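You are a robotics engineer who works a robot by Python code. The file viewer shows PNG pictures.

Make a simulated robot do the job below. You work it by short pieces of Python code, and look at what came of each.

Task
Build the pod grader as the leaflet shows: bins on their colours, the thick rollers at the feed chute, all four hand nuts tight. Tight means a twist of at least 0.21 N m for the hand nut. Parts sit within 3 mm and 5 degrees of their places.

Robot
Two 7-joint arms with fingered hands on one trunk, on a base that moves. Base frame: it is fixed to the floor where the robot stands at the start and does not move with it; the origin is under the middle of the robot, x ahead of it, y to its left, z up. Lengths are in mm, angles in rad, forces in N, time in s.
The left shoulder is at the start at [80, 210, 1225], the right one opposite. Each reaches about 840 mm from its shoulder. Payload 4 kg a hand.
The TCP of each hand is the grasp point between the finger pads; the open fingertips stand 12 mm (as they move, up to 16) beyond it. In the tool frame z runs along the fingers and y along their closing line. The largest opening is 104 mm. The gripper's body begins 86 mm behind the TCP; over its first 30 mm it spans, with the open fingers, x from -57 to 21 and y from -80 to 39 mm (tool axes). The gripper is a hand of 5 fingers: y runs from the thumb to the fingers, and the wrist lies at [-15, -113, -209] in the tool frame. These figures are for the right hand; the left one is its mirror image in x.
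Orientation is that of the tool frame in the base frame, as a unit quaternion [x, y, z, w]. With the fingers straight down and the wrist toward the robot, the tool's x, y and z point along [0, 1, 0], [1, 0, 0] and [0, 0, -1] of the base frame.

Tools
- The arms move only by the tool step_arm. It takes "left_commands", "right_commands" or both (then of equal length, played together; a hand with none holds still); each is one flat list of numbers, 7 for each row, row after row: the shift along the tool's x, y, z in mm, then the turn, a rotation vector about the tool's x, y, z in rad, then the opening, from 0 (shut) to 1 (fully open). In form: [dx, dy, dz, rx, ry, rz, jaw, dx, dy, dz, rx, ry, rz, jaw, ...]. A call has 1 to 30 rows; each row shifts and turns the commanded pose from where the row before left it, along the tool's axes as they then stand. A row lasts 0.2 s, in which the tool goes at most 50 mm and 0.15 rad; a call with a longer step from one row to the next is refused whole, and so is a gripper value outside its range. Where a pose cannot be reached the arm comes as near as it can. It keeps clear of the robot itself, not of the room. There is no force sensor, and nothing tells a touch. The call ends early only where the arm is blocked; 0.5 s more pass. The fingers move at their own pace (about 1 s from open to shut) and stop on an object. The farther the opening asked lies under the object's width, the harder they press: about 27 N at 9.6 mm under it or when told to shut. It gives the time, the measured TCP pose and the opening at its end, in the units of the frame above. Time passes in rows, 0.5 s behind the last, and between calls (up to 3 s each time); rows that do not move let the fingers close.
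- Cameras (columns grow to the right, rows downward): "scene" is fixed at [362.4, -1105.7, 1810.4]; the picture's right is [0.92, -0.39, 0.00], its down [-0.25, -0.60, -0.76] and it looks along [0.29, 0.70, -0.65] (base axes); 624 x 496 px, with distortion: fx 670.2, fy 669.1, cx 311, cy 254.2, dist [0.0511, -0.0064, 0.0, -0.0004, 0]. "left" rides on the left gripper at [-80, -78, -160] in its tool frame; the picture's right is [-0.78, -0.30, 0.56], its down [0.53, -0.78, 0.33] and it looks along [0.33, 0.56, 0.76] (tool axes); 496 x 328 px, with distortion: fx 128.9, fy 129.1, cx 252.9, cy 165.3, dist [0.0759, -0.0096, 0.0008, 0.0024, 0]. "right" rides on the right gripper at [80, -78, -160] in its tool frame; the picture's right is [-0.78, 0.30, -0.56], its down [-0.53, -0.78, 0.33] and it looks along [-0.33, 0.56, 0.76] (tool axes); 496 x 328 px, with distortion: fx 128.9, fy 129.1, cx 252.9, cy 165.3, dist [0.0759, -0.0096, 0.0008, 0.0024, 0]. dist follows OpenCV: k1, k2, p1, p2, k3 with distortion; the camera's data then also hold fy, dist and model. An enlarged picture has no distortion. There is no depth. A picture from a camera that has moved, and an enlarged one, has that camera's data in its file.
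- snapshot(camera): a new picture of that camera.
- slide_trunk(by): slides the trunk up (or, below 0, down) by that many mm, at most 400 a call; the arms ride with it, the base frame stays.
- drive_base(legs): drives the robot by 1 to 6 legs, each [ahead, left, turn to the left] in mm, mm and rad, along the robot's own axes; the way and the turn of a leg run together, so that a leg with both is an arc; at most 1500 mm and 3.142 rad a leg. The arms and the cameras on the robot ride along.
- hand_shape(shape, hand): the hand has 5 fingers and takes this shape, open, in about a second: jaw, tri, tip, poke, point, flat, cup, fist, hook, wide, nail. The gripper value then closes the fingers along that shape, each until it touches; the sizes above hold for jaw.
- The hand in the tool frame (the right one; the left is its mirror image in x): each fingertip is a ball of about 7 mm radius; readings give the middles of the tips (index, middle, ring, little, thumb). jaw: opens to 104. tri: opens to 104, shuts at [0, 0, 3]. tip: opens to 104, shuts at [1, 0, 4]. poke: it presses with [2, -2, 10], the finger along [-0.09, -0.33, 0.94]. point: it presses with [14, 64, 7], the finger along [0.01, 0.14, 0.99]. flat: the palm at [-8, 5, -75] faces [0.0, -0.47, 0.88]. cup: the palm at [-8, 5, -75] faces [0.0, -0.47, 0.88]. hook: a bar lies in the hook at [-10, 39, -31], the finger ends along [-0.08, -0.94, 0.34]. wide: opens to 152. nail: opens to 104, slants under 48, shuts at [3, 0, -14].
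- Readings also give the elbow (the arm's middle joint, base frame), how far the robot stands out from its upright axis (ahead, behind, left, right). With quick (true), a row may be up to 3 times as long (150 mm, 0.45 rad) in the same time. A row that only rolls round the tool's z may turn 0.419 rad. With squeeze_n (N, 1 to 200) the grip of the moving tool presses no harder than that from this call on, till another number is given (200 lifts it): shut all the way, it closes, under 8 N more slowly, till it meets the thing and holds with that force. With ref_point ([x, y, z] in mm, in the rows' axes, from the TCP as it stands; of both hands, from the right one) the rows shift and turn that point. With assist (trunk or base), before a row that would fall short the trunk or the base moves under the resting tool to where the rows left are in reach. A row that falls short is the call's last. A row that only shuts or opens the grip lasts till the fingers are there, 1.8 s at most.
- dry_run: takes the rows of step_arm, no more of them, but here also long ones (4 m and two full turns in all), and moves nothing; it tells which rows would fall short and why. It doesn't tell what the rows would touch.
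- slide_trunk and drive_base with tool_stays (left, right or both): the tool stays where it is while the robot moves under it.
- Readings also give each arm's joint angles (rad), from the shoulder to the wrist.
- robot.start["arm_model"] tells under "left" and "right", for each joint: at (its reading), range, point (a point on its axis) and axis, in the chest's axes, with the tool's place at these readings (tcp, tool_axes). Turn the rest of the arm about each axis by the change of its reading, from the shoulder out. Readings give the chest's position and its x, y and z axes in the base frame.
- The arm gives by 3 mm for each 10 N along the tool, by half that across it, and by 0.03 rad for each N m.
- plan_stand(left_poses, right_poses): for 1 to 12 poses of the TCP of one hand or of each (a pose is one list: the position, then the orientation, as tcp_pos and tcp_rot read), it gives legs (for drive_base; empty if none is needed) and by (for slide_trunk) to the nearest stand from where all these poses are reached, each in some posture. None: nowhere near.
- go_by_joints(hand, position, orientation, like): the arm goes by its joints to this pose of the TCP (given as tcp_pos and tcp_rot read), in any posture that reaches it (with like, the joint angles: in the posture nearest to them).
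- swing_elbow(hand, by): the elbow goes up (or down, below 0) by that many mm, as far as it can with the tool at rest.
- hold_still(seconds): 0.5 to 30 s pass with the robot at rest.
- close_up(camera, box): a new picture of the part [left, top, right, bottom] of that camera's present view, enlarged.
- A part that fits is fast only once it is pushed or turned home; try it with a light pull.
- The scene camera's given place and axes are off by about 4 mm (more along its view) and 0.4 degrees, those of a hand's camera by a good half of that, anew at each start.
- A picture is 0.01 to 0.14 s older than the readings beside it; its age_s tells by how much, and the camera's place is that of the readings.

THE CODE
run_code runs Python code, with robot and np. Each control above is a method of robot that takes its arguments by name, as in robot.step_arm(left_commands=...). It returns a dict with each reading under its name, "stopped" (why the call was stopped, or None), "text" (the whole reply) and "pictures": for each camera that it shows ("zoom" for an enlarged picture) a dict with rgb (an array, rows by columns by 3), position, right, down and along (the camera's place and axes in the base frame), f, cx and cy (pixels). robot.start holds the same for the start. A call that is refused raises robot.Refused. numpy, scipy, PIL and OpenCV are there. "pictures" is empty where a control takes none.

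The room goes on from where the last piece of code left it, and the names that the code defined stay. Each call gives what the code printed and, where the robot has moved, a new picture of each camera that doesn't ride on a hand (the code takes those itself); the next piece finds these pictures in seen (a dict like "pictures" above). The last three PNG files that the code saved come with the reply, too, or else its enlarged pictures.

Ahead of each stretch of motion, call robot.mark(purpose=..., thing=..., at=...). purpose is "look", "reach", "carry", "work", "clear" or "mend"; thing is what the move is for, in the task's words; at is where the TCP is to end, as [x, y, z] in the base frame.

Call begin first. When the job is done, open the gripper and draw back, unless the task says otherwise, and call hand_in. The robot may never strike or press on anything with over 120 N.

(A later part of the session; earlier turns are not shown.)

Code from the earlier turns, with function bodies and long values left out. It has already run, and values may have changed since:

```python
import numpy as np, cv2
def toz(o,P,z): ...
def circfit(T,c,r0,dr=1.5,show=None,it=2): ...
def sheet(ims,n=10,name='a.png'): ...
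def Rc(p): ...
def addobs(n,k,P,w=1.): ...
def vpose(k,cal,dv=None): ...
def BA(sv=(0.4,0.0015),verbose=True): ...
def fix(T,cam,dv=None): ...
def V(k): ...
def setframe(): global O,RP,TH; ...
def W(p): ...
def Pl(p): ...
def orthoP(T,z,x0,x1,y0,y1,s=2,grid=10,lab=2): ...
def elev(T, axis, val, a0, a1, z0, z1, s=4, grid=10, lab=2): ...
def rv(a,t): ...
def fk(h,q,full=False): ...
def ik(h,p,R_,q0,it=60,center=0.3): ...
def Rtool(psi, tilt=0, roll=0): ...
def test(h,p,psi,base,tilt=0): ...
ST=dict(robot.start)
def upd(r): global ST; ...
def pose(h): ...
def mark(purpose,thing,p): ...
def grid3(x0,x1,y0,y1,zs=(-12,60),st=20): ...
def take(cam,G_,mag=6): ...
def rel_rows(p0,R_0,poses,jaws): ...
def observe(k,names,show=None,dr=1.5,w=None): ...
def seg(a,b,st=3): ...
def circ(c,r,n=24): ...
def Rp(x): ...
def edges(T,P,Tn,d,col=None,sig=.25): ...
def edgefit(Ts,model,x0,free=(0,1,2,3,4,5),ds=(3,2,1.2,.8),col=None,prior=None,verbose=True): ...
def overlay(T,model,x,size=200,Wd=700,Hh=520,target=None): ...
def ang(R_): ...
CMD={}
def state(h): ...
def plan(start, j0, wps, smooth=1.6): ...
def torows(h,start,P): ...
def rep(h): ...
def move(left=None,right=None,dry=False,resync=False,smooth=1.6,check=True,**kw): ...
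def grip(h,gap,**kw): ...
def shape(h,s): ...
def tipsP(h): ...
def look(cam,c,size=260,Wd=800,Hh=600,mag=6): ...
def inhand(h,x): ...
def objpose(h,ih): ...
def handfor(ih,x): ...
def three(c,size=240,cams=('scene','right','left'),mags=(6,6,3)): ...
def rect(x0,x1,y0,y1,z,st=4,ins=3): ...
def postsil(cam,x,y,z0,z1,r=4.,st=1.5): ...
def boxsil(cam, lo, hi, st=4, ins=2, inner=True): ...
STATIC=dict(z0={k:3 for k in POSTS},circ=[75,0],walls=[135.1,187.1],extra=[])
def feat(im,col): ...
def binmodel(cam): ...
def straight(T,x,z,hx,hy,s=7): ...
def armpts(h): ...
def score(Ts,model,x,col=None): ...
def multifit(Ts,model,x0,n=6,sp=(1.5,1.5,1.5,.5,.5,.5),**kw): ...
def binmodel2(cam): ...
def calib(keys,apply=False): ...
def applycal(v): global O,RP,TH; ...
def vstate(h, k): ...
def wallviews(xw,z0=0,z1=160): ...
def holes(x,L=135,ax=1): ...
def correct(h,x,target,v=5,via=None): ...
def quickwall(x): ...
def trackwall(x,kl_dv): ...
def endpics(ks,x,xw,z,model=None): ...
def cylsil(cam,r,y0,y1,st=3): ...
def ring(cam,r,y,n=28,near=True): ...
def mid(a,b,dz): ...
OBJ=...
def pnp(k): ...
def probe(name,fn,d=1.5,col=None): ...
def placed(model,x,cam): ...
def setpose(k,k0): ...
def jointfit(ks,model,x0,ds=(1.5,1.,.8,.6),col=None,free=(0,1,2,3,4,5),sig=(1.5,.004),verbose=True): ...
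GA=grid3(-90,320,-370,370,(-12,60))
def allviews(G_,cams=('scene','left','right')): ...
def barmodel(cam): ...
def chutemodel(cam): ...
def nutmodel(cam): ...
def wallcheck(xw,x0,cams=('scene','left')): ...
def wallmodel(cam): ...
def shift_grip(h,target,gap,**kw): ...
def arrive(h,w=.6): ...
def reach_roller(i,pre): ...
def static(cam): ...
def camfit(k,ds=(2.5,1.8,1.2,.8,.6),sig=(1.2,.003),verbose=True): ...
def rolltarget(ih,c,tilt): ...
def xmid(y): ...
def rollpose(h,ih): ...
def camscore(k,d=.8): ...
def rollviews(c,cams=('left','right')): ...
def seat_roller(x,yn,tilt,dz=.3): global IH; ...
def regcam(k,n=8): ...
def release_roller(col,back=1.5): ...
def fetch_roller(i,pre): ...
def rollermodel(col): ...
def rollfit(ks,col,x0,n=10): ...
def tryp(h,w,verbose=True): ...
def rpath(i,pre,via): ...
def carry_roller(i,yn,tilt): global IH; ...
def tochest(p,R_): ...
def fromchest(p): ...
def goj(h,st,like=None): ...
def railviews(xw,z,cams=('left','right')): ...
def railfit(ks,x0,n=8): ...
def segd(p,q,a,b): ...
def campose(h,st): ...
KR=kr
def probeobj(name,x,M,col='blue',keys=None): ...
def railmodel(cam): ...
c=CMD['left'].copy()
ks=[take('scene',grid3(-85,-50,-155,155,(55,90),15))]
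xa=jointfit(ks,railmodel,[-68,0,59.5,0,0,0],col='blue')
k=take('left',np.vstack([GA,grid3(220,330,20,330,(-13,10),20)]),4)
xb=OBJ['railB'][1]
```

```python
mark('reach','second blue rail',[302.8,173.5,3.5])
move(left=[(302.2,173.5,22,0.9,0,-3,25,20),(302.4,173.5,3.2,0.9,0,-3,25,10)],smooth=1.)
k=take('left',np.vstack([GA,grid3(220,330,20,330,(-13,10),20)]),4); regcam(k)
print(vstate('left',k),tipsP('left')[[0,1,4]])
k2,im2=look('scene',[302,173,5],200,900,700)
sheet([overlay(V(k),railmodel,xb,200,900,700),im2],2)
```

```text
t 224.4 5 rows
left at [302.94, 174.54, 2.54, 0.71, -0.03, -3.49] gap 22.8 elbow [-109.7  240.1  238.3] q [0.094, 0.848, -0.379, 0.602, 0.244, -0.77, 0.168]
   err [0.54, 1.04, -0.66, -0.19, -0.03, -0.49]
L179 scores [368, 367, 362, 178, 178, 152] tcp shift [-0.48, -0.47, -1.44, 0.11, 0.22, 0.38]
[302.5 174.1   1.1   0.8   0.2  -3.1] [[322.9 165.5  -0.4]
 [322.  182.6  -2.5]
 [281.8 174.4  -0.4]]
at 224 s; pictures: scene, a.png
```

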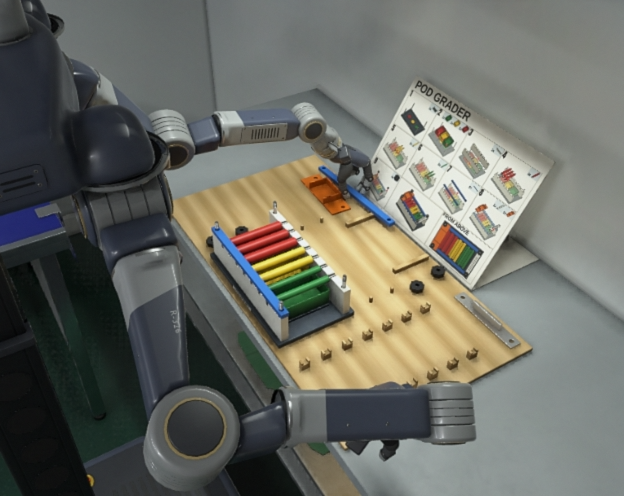

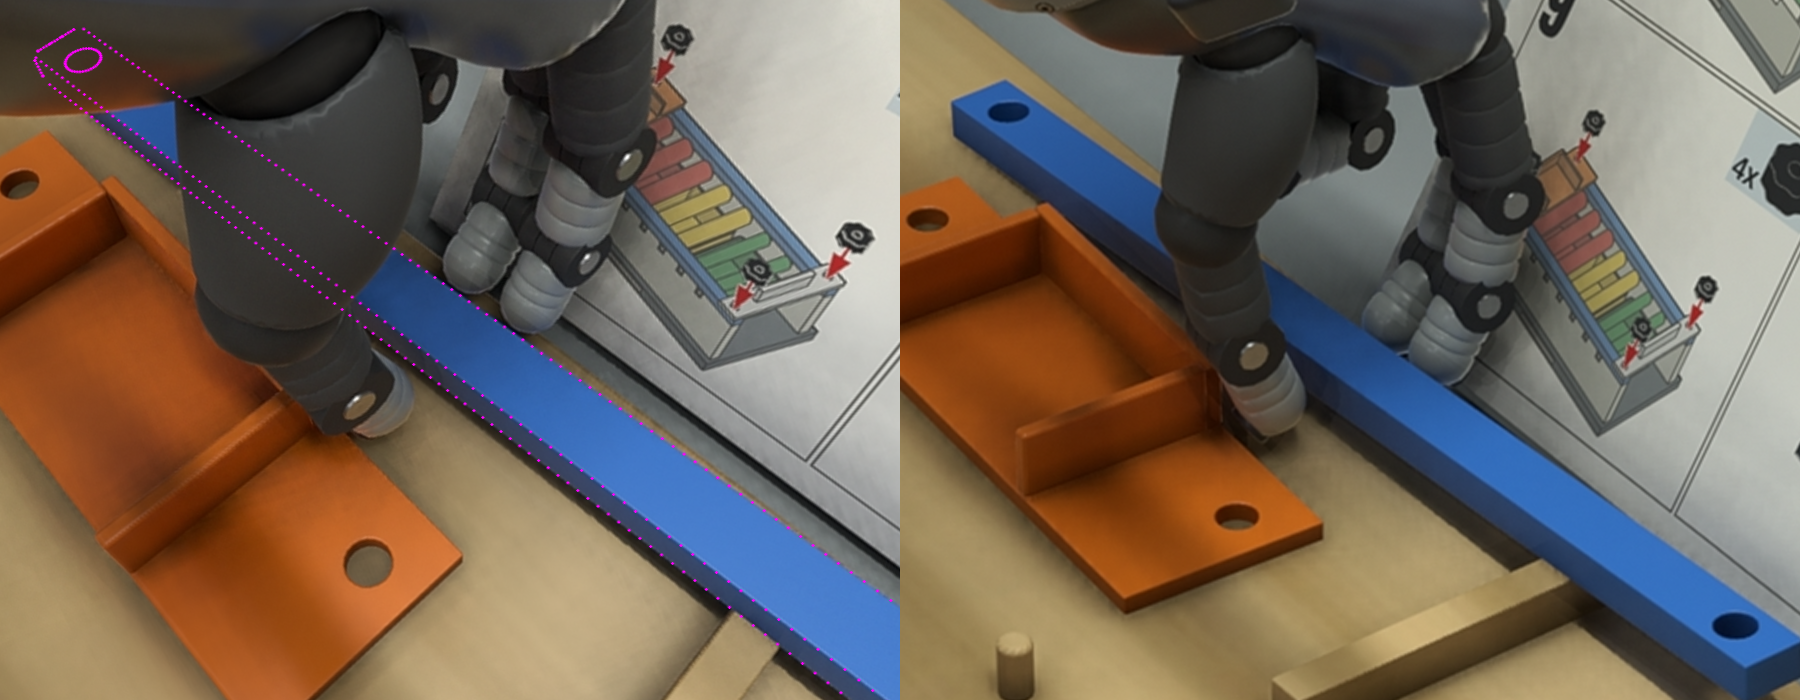

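```python
grip('left',0,squeeze_n=9)
OBJ.pop('railB')
mark('carry','second blue rail',[68,0,106])
move(left=[(301,173.5,35,0.9,0,-3,None,12),(270,165,115,0.7,0,-2,None,35),(100,20,122,0,0,0,None,40),(68.5,.8,106,0,0,0,None,10)],smooth=1.4)
ks=railviews(68,98,('left','right','scene')); x=railfit(ks,np.array([68,0,98,0,0.,0.])); print(tipsP('left')[[0,1,4]])
```

```text
left at [303.29, 174.19, 2.34, 0.62, -0.03, -3.49] gap 11.1 elbow [-106.2  240.2  239.4] q [0.093, 0.85, -0.38, 0.599, 0.243, -0.768, 0.168]
   err [0.89, 0.69, -0.86, -0.28, -0.03, -0.49]
   tips [[-9.1, 13.1, 3.5], [9.2, 13.4, 4.0], [24.0, -6.6, -60.3], [35.8, -7.8, -65.7], [0.3, -12.7, 2.9]]
t 229.5 17 rows
left at [67.65, 2.5, 106.64, 0.05, -0.04, -0.48] gap 10.7 elbow [-226.7  214.9  167.5] q [-0.099, 0.387, -0.648, 1.721, -0.195, -1.543, 0.726]
   err [-0.85, 1.7, 0.64, 0.05, -0.04, -0.48]
L181 scores [816, 813, 809, 740] tcp shift [1.72, -0.41, 1.09, 0.01, -0.15, 0.17]
  864 [68.45, 2.47, 97.68, 0.21, 0.39, -0.35]
  863 [68.45, 2.47, 97.68, 0.21, 0.41, -0.35]
  863 [68.45, 2.49, 97.68, 0.21, 0.39, -0.36]
joint [68.41, 2.57, 97.63, 0.23, 0.53, -0.33] [('L181', 'o', 233, 379), ('L181', 's', 865, 1633), ('R182', 'o', 379, 478), ('R182', 's', 1184, 2046), ('S183', 'o', 381, 462)]
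    L181 [-0.  -1.7  0.1 -0.8 -3.   2.6] at [ -7.2 -76.5 268.1]
    R182 [-1.3 -3.1  0.9 -1.8  4.3  0.2] at [-167.1 -515.4  222.8]
holes [[67.87, 137.57, 96.84], [68.95, -132.42, 98.41]]
[[ 80.8  -6.6 103.2]
 [ 81.   11.7 102.5]
 [ 54.9   2.8 103.7]]
at 230 s; pictures: scene, a.png
```

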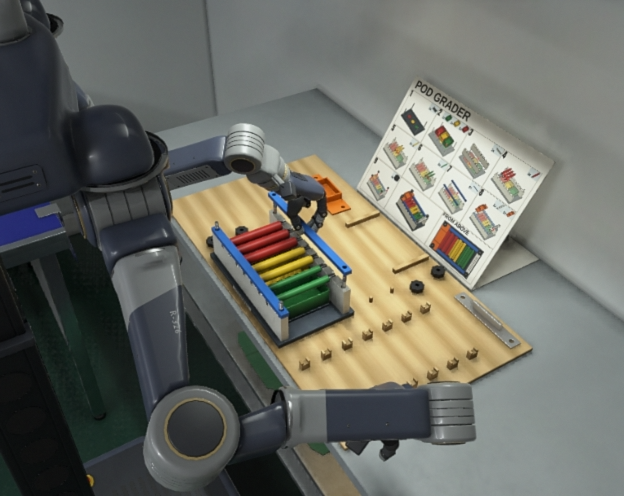

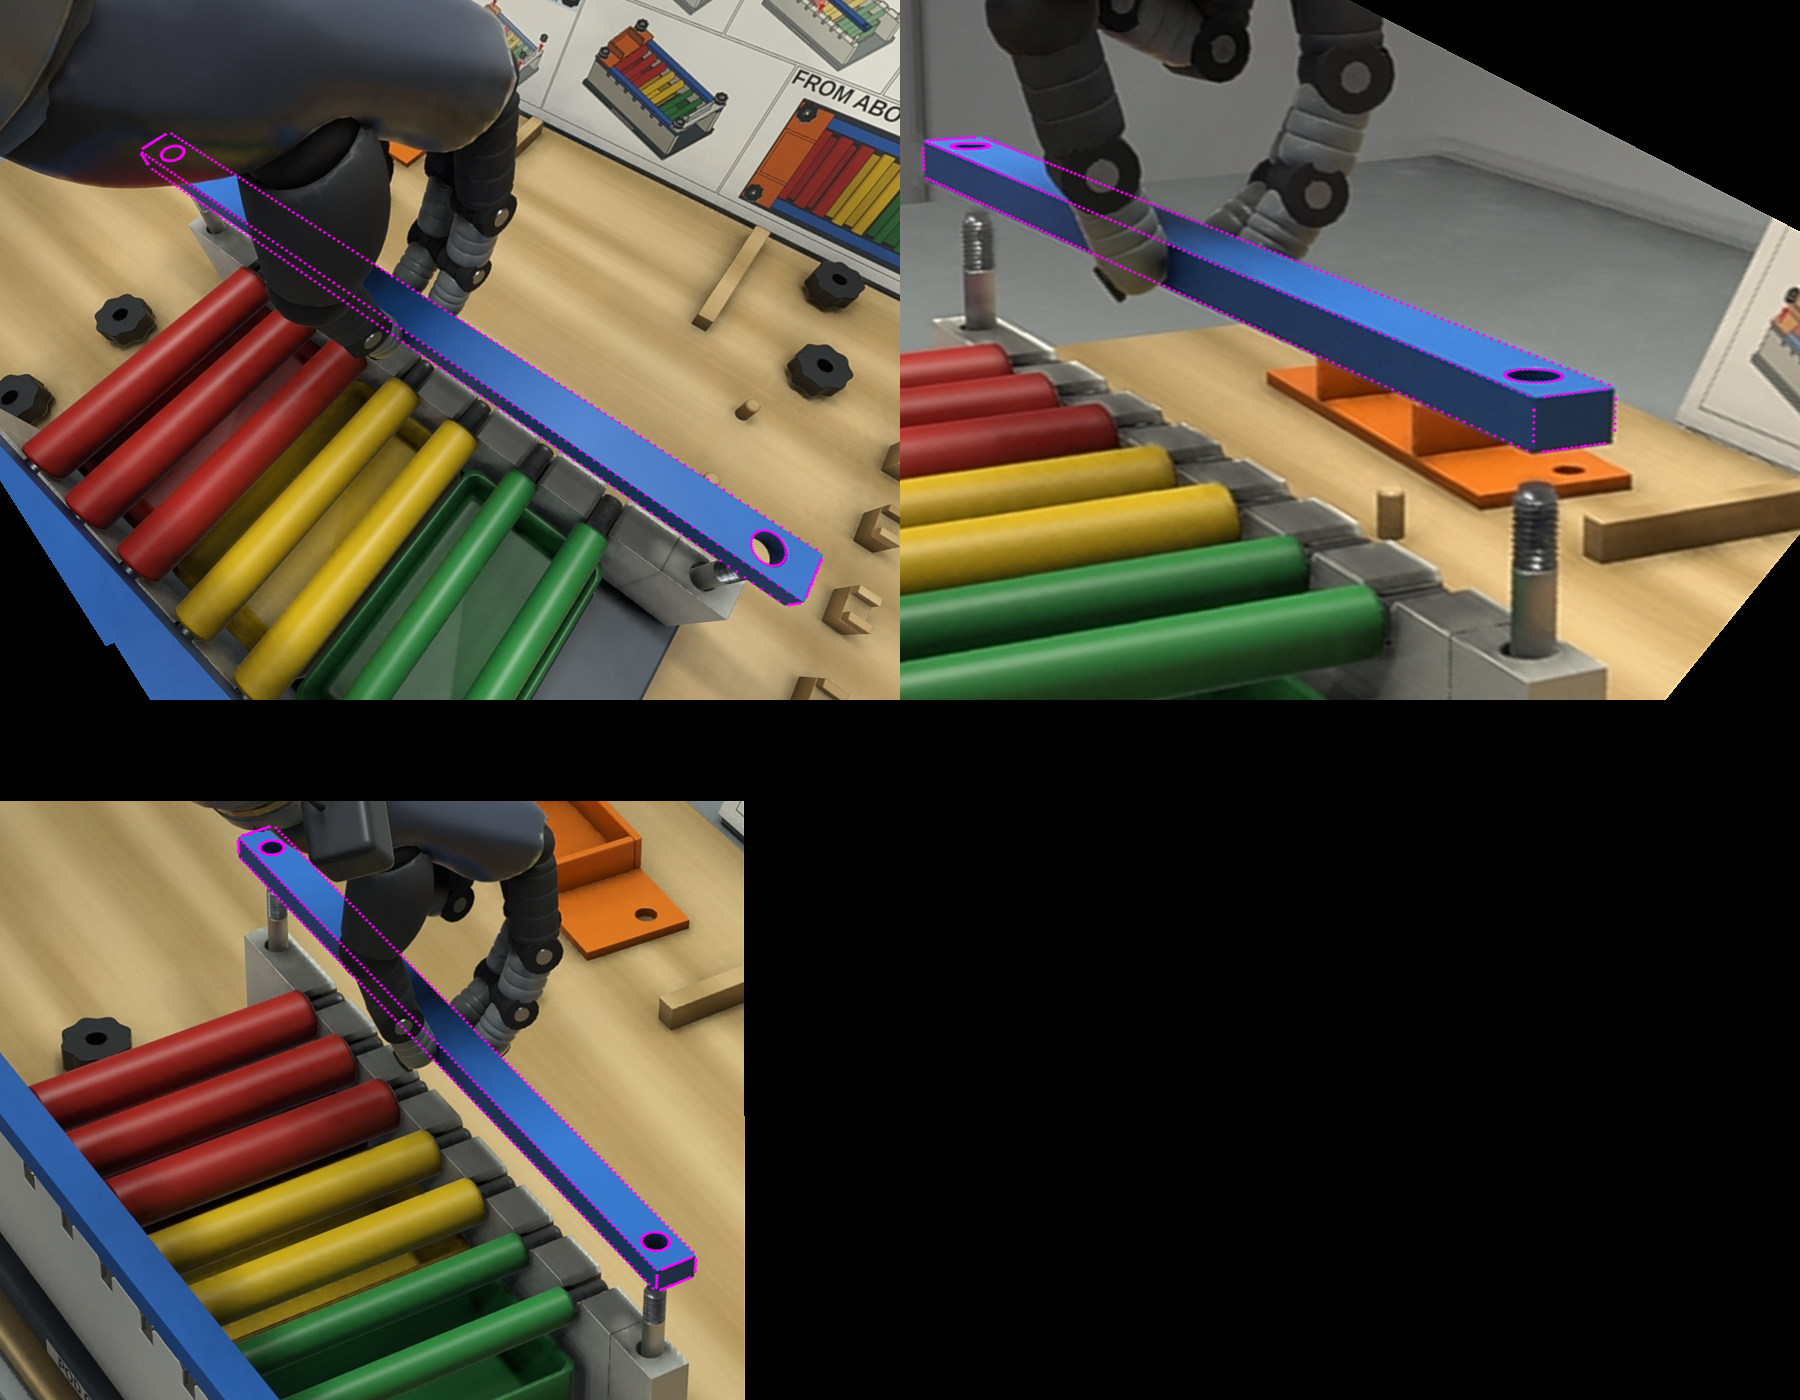

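```python
c=CMD['left'].copy()
move(left=[(c[0]-.4,c[1]-2.4,c[2]-6.5,c[3]-.15,c[4],c[5]+.3,None,3,.03)],smooth=.8)
ks=railviews(68,91,('left','right','scene')); x=railfit(ks,np.array([68,0,91,0,0.,0.])); print(tipsP('left')[[0,1,4]])
```

```text
t 230.7 4 rows
left at [67.74, -0.34, 99.74, -0.43, 0.17, 0.15] gap 10.7 elbow [-222.7  214.7  168.3] q [-0.106, 0.38, -0.653, 1.703, -0.208, -1.525, 0.728]
   err [-0.36, 1.26, 0.24, -0.28, 0.17, -0.15]
L184 scores [783, 780, 780, 745, 734, 686, 648] tcp shift [1.59, -0.61, 0.13, 0.04, -0.5, -0.25]
  738 [68.35, 0.27, 91.11, -0.2, 0.08, 0.23]
  737 [68.37, 0.3, 91.1, -0.19, 0.04, 0.23]
  737 [68.37, 0.3, 91.1, -0.19, 0.06, 0.23]
joint [68.35, 0.33, 91.11, -0.18, 0.01, 0.25] [('L184', 'o', 221, 381), ('L184', 's', 803, 1552), ('R185', 'o', 350, 467), ('R185', 's', 1221, 2018), ('S186', 'o', 300, 436)]
    L184 [-0.1 -1.4  0.6 -1.5  2.4  0.6] at [ -7.9 -79.3 260.9]
    R185 [-1.1 -2.9  1.8 -0.8  4.6  0.1] at [-166.6 -515.1  222.2]
holes [[68.77, 135.33, 91.69], [67.92, -134.67, 90.52]]
[[80.8 -9.5 96.3]
 [81.2  8.8 95.8]
 [55.   0.1 96.8]]
at 231 s; pictures: scene, a.png
```

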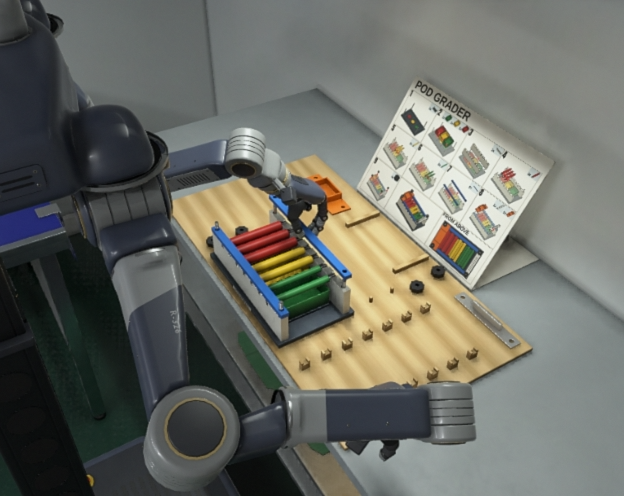

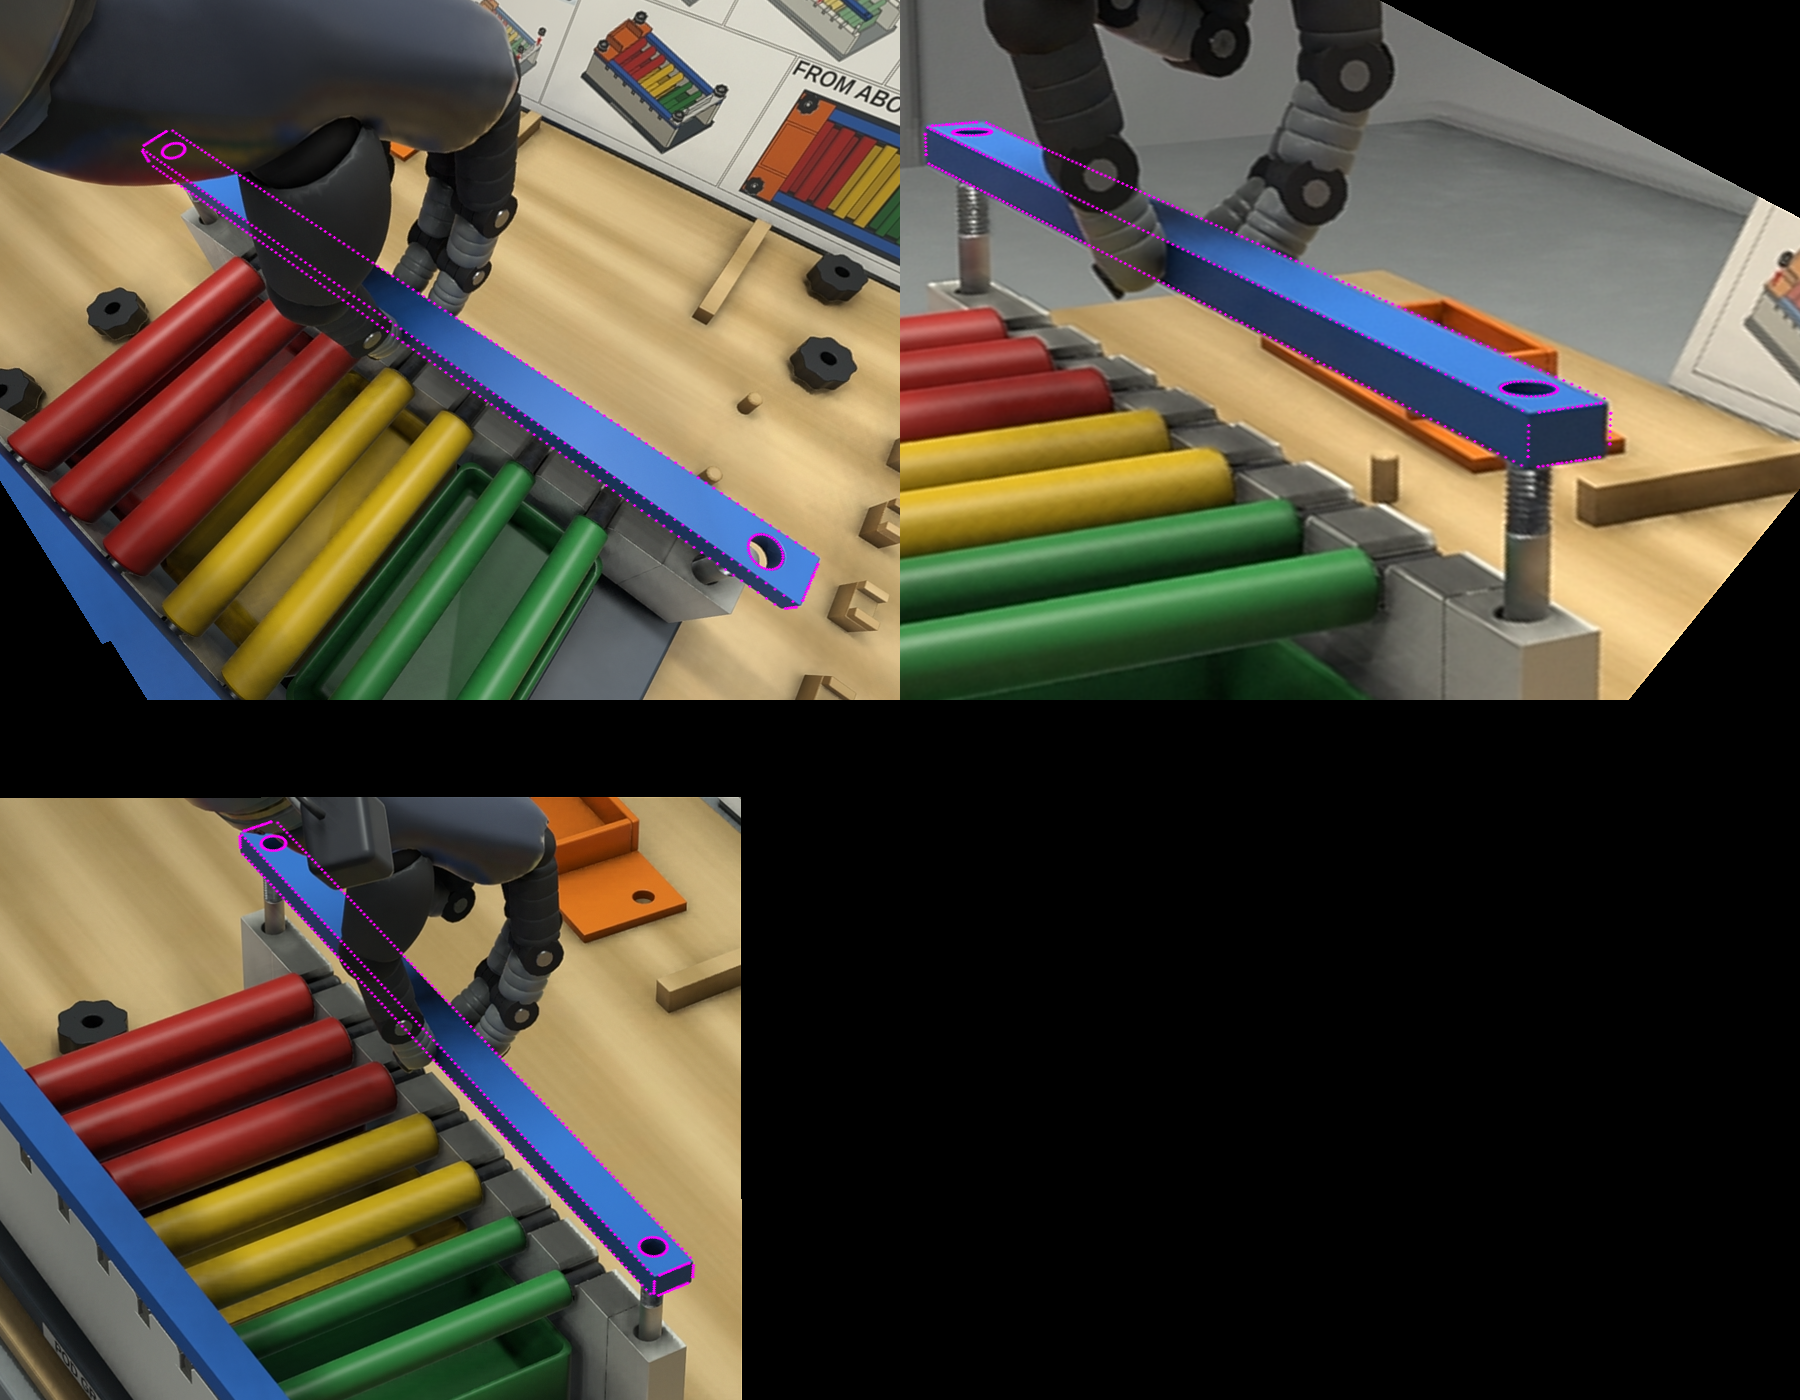

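```python
c=CMD['left'].copy()
mark('carry','second blue rail',[c[0],c[1],c[2]-26])
move(left=[(c[0]-.2,c[1]-.2,c[2]-9,*c[3:],None,3,.03),(c[0]-.2,c[1]-.2,c[2]-26,*c[3:],None,5,.03)],smooth=.8)
ks=railviews(68,65,('left','right','scene')); x=railfit(ks,np.array([68,0,65,0,0.,0.])); print(tipsP('left')[[0,1,4]])
```

```text
t 232.6 8 rows
left at [68.12, 0.21, 73.14, -0.43, 0.25, 0.06] gap 10.5 elbow [-236.3  215.6  164.5] q [-0.099, 0.337, -0.66, 1.658, -0.234, -1.445, 0.744]
   err [0.22, 2.01, -0.36, -0.28, 0.25, -0.24]
L187 scores [640, 634, 613, 605, 600, 586, 473, 448] tcp shift [0.64, -1.33, 0.23, -0.1, -0.04, 0.24]
  808 [66.95, -0.89, 66.3, -0.0, 1.62, 0.03]
  805 [66.95, -0.92, 66.3, -0.0, 1.58, 0.03]
  803 [66.94, -0.89, 66.3, 0.01, 1.57, 0.03]
joint [67.21, -0.56, 65.9, -0.0, 1.48, 0.05] [('L187', 'o', 223, 388), ('L187', 's', 724, 1251), ('R188', 'o', 323, 456), ('R188', 's', 1162, 1994), ('S189', 'o', 290, 428)]
    L187 [ 1.2 -1.6 -0.2 -1.1 -2.   3.9] at [ -9.1 -80.6 235.4]
    R188 [-0.7 -3.   1.7 -0.8  3.4  0.4] at [-166.5 -515.   222.7]
holes [[67.22, 134.44, 66.01], [67.2, -135.56, 65.8]]
[[81.2 -9.  69.7]
 [81.6  9.3 69.2]
 [55.4  0.6 70.2]]
at 233 s; pictures: scene, a.png
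```

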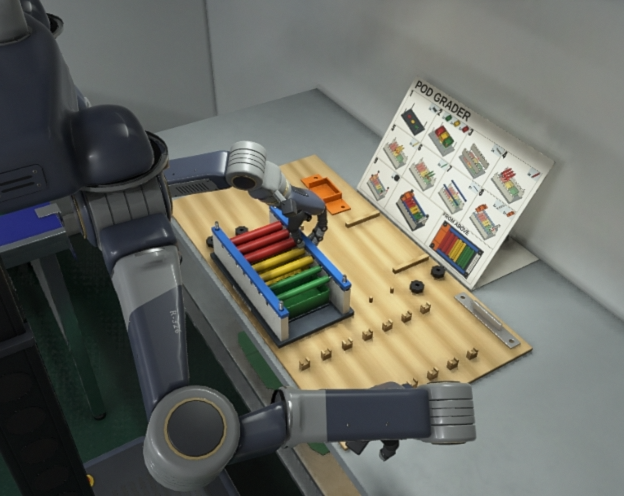

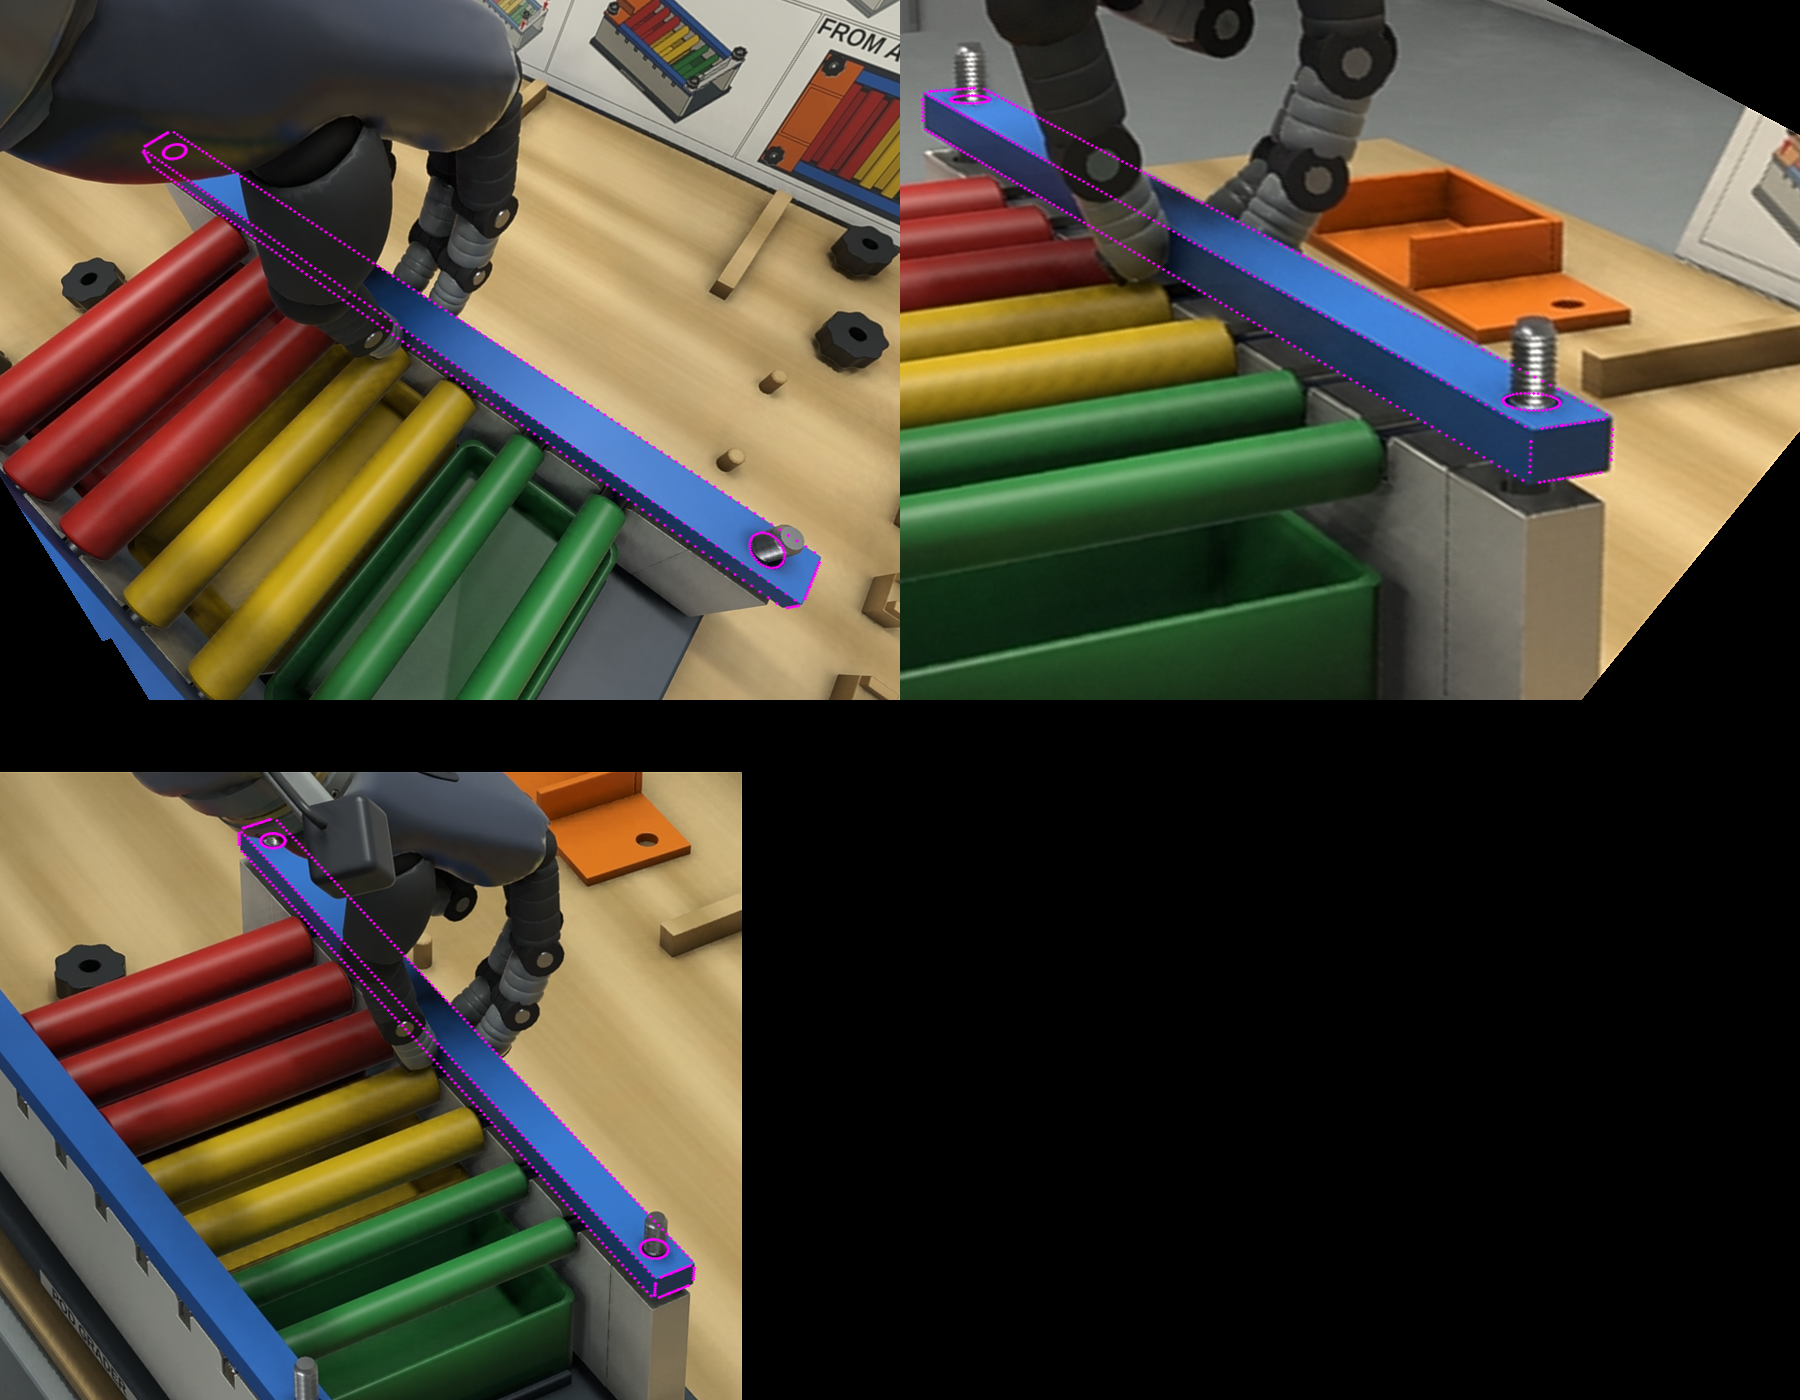

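```python
for j in robot.start['arm_model']['left']['joints'] if 'joints' in robot.start['arm_model']['left'] else robot.start['arm_model']['left']: print(j)
for rl in (-20,-15,-10,-5,0,5,10,15,20):
    print(rl, Rtool(-93.3,0,rl)@np.array([15,-113,-209]))
```

```text
at
range
point
axis
slides
tcp
tool_axes
-20 [ 91.9 107.9 191.3]
-15 [ 75.  108.9 198. ]
-10 [ 57.5 109.9 203.2]
-5 [ 39.6 110.9 206.9]
0 [ 21.5 111.9 209. ]
5 [  3.2 113.  209.5]
10 [-15.  114.1 208.4]
15 [-33.  115.1 205.8]
20 [-50.8 116.1 201.5]
at 233 s; pictures: none, as the robot has not moved
```

```python
print(robot.start['arm_model']['left']['range'], robot.start['arm_model']['left']['axis'],robot.start['arm_model']['left']['point'],robot.start['arm_model']['left']['tcp'],robot.start['arm_model']['left']['tool_axes'])
c=CMD['left']
for rl in (5,10,13,16,20):
    print(rl,end=' '); tryp('left',[(c[0],c[1],125,0,0,0,None),(200,200,125,-60,0,rl,None),(253,221.5,70,-93.3,0,rl,None),(253,221.5,5,-93.3,0,rl,None)])
xc=OBJ['chute'][1].copy(); print(xc)
def chute2(cam,H=20,Wo=38,t=3):
    return np.vstack([chutemodel(cam),boxsil(cam,[-35,-Wo,4],[15,-Wo+t,H],2),boxsil(cam,[-35,Wo-t,4],[15,Wo,H],2),boxsil(cam,[15-t,-Wo,4],[15,Wo,H],2)])
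ksc=take('scene',grid3(215,290,130,310,(-13,12),15))
sheet([overlay(V(k),chute2,xc,170,900,700) for k in('L178','L179',ksc)],2)
```

```text
[[-1.8675, 1.8675], [-1.15192, 2.16421], [-2.56563, 2.56563], [0.03491, 2.56563], [-2.86234, 2.86234], [-2.00713, 2.00713], [-3.00197, 3.00197]] [[-0.0027, 0.0012, 1.0], [-0.4645, -0.8856, -0.0002], [-0.8337, 0.4372, 0.3373], [-0.2822, -0.8624, 0.4202], [-0.4229, -0.2814, -0.8614], [0.2471, -0.9503, 0.1891], [-0.6051, 0.0011, 0.7961]] [[76.5, 211.5, 70.1], [76.7, 211.4, 0.1], [151.7, 172.1, -30.3], [317.3, 75.2, -118.0], [340.7, 110.6, -29.6], [426.9, 168.0, 146.1], [469.3, 167.9, 90.4]] [541.3, 152.7, -62.6] [[0.0, 1.0, -0.0013], [1.0, 0.0, 0.0041], [0.0041, -0.0013, -1.0]]
5 17 left hand would fall short: row 15, 16, 17 (row 15: joint 4 at its end (1 is at the shoulder); short by 19.0 mm and 0.052 rad; the last pose is in reach with the trunk moved by -150.0 mm; with assist 
10 17 left hand would fall short: row 16, 17 (row 16: joint 4 at its end (1 is at the shoulder); short by 35.0 mm and 0.017 rad; the last pose is in reach with the trunk moved by -100.0 mm; with assist the 
13 17 left hand would fall short: row 16, 17 (row 16: joint 4 at its end (1 is at the shoulder); short by 12.0 mm and 0.0 rad; the last pose is in reach with the trunk moved by -50.0 mm; with assist the rob
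16 17 every row is in reach
20 17 every row is in reach
[261.1 221.1 -13.4  -3.3   0.    0. ]
at 233 s; pictures: scene, a.png
```

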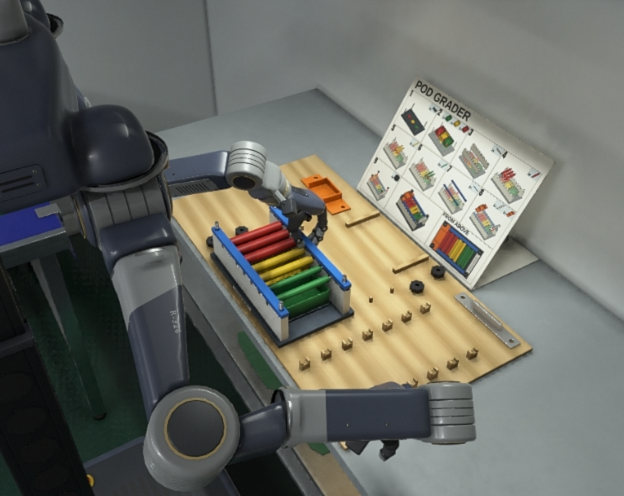

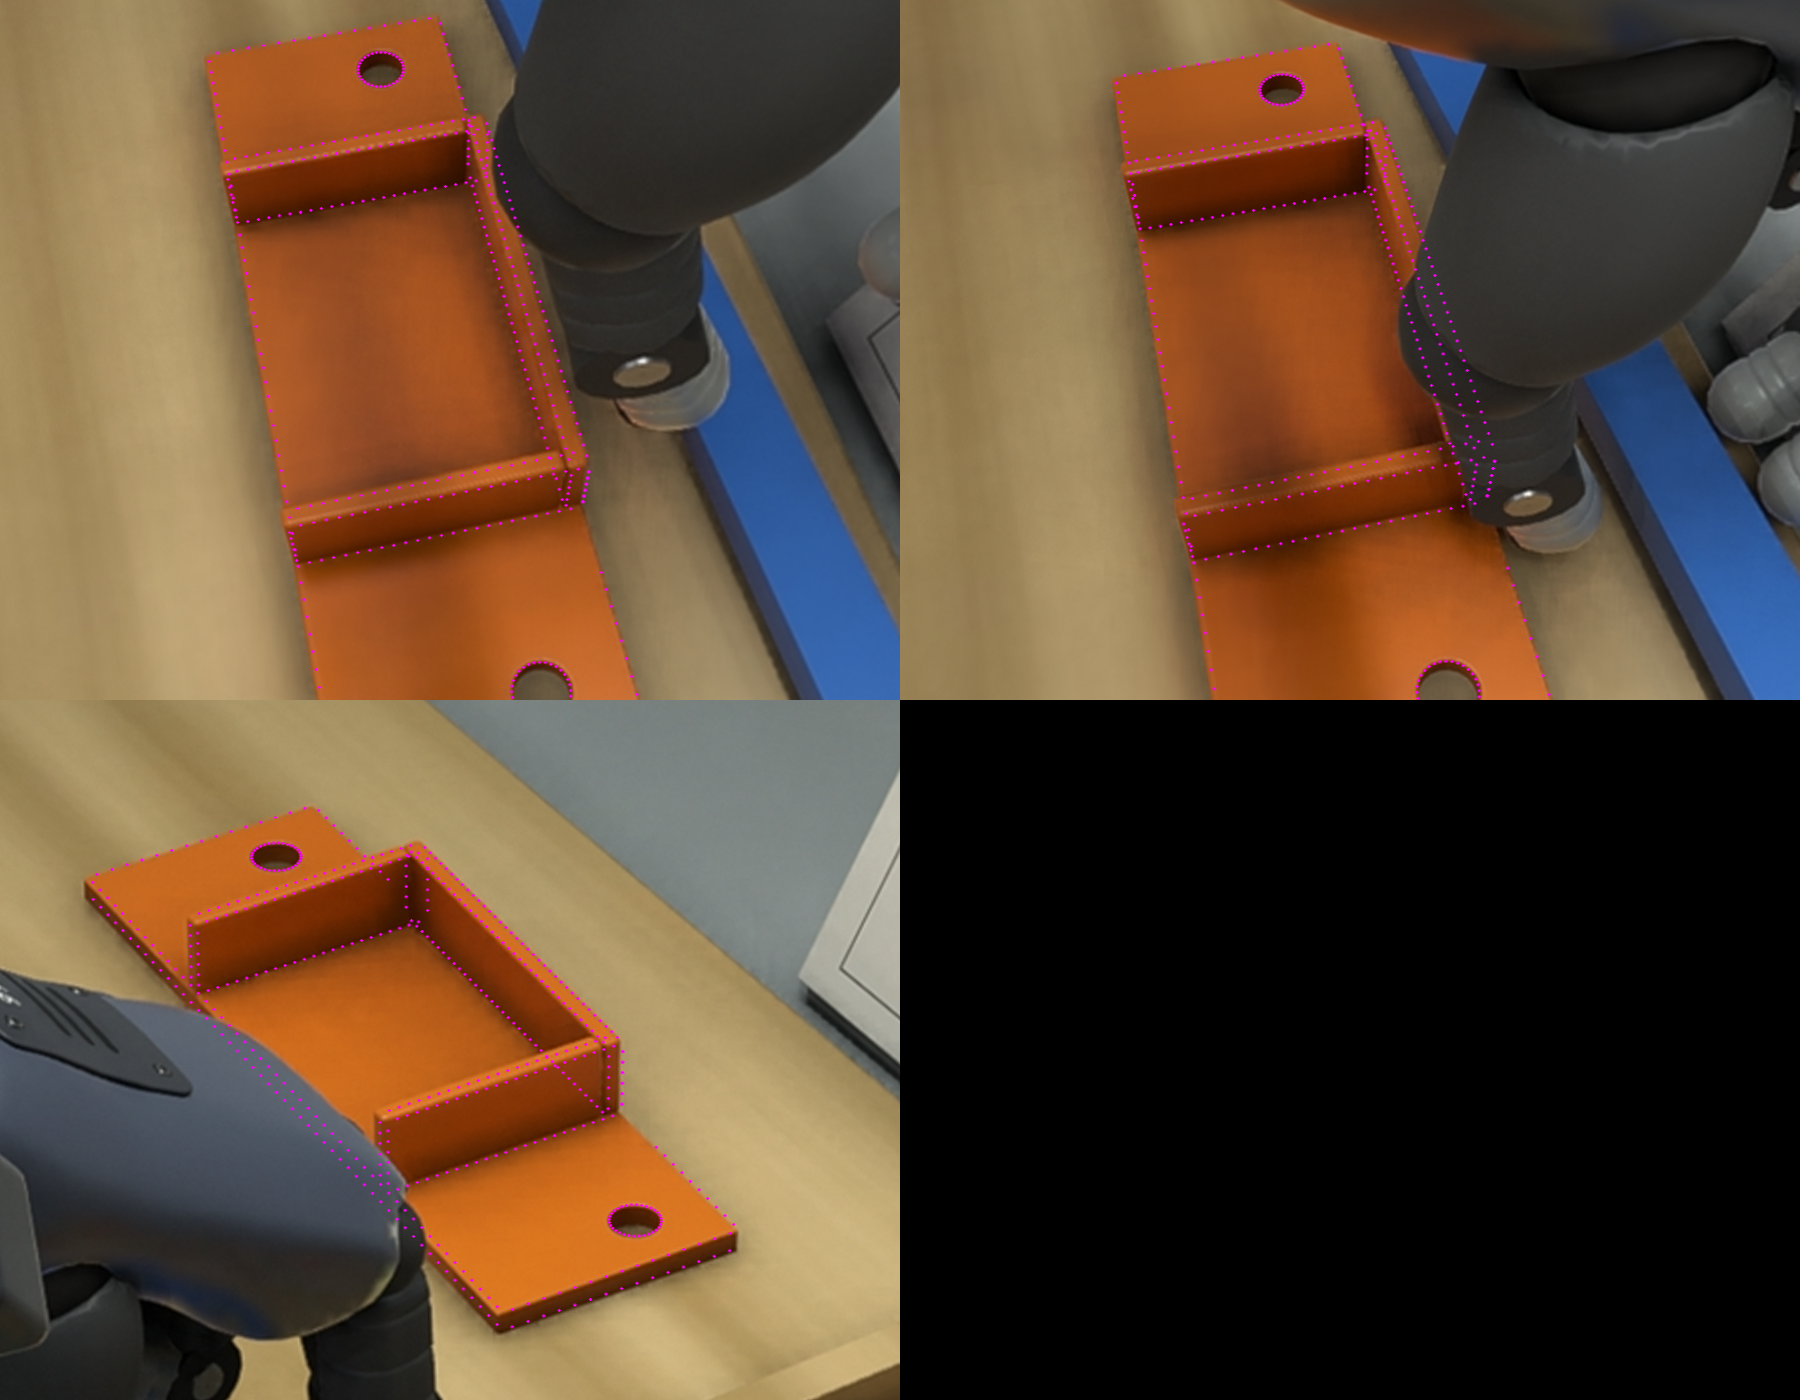

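```python
OBJ['chute'][0]=chute2
c=CMD['left'].copy()
mark('clear','second blue rail',[c[0],c[1],125])
grip('left',25)
mark('reach','orange chute',[252,221.6,4.7])
move(left=[(c[0],c[1],120,0,0,0,25,30),(170,170,125,-55,0,12,70,45,.13),(246,221.6,45,-93.3,0,18,92,35,.12)])
ks=[take('scene',grid3(50,85,-155,155,(55,90),15))]; k=take('right',grid3(-85,85,-155,155,(55,90),15)); setpose(k,KR); camfit(k,ds=(1.2,.8,.6),verbose=False); ks.append(k)
xb=jointfit(ks,railmodel,[68,0,59.7,0,0,0],col='blue'); print(holes(xb)); OBJ['railB']=[railmodel,xb.copy()]
k=take('left',np.vstack([GA,grid3(220,330,20,330,(-13,10),20)]),4); regcam(k); print(vstate('left',k)); print(ST['left_fingertips'],tipsP('left'))
sheet([overlay(V(k_),railmodel,xb,sz,900,700) for k_,sz in zip(ks,(330,260))]+[overlay(V(k),chute2,xc,230,900,700)],2)
```

```text
left at [68.25, 0.39, 72.84, -0.43, 0.09, 0.08] gap 28.1 elbow [-236.1  218.5  165.8] q [-0.099, 0.339, -0.658, 1.656, -0.23, -1.447, 0.742]
   err [0.35, 2.19, -0.66, -0.28, 0.09, -0.22]
   tips [[-8.9, 20.6, 3.9], [8.6, 19.4, 4.8], [24.7, -8.1, -57.2], [36.1, -8.5, -61.6], [0.0, -23.4, 3.1]]
t 238.1 17 rows
left at [246.71, 223.47, 46.04, -93.55, 0.07, 18.32] gap 94.5 elbow [-97.2 307.4 273.6] q [0.351, 0.995, -0.471, 0.478, 1.115, -1.342, -2.021]
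   err [0.71, 1.87, 1.04, -0.25, 0.07, 0.32]
joint [67.46, -1.22, 60.91, -0.03, -3.38, -0.01] [('S191', 'o', 382, 480), ('R192', 'o', 307, 458), ('R192', 's', 1300, 2146)]
    R192 [-1.2 -2.8  0.5 -2.9  5.5 -0.8] at [-167.5 -515.7  223.3]
[[67.53, 133.78, 60.88], [67.38, -136.22, 60.94]]
L193 scores [707, 698, 632, 627, 555, 524, 449, 441] tcp shift [-2.92, 0.93, 0.62, -0.08, -0.1, -0.27]
[243.8 224.4  46.7 -93.6  -0.   18.1]
[[-8.6, 52.8, 4.5], [9.3, 52.4, 4.2], [25.4, -8.0, -54.3], [36.1, -8.5, -61.6], [-0.1, -53.8, 3.2]] [[236.7 171.2  39.1]
 [253.6 170.5  45. ]
 [254.2 231.1 105.6]
 [262.1 231.1 115.8]
 [250.9 277.1  42.9]]
at 238 s; pictures: scene, a.png
```

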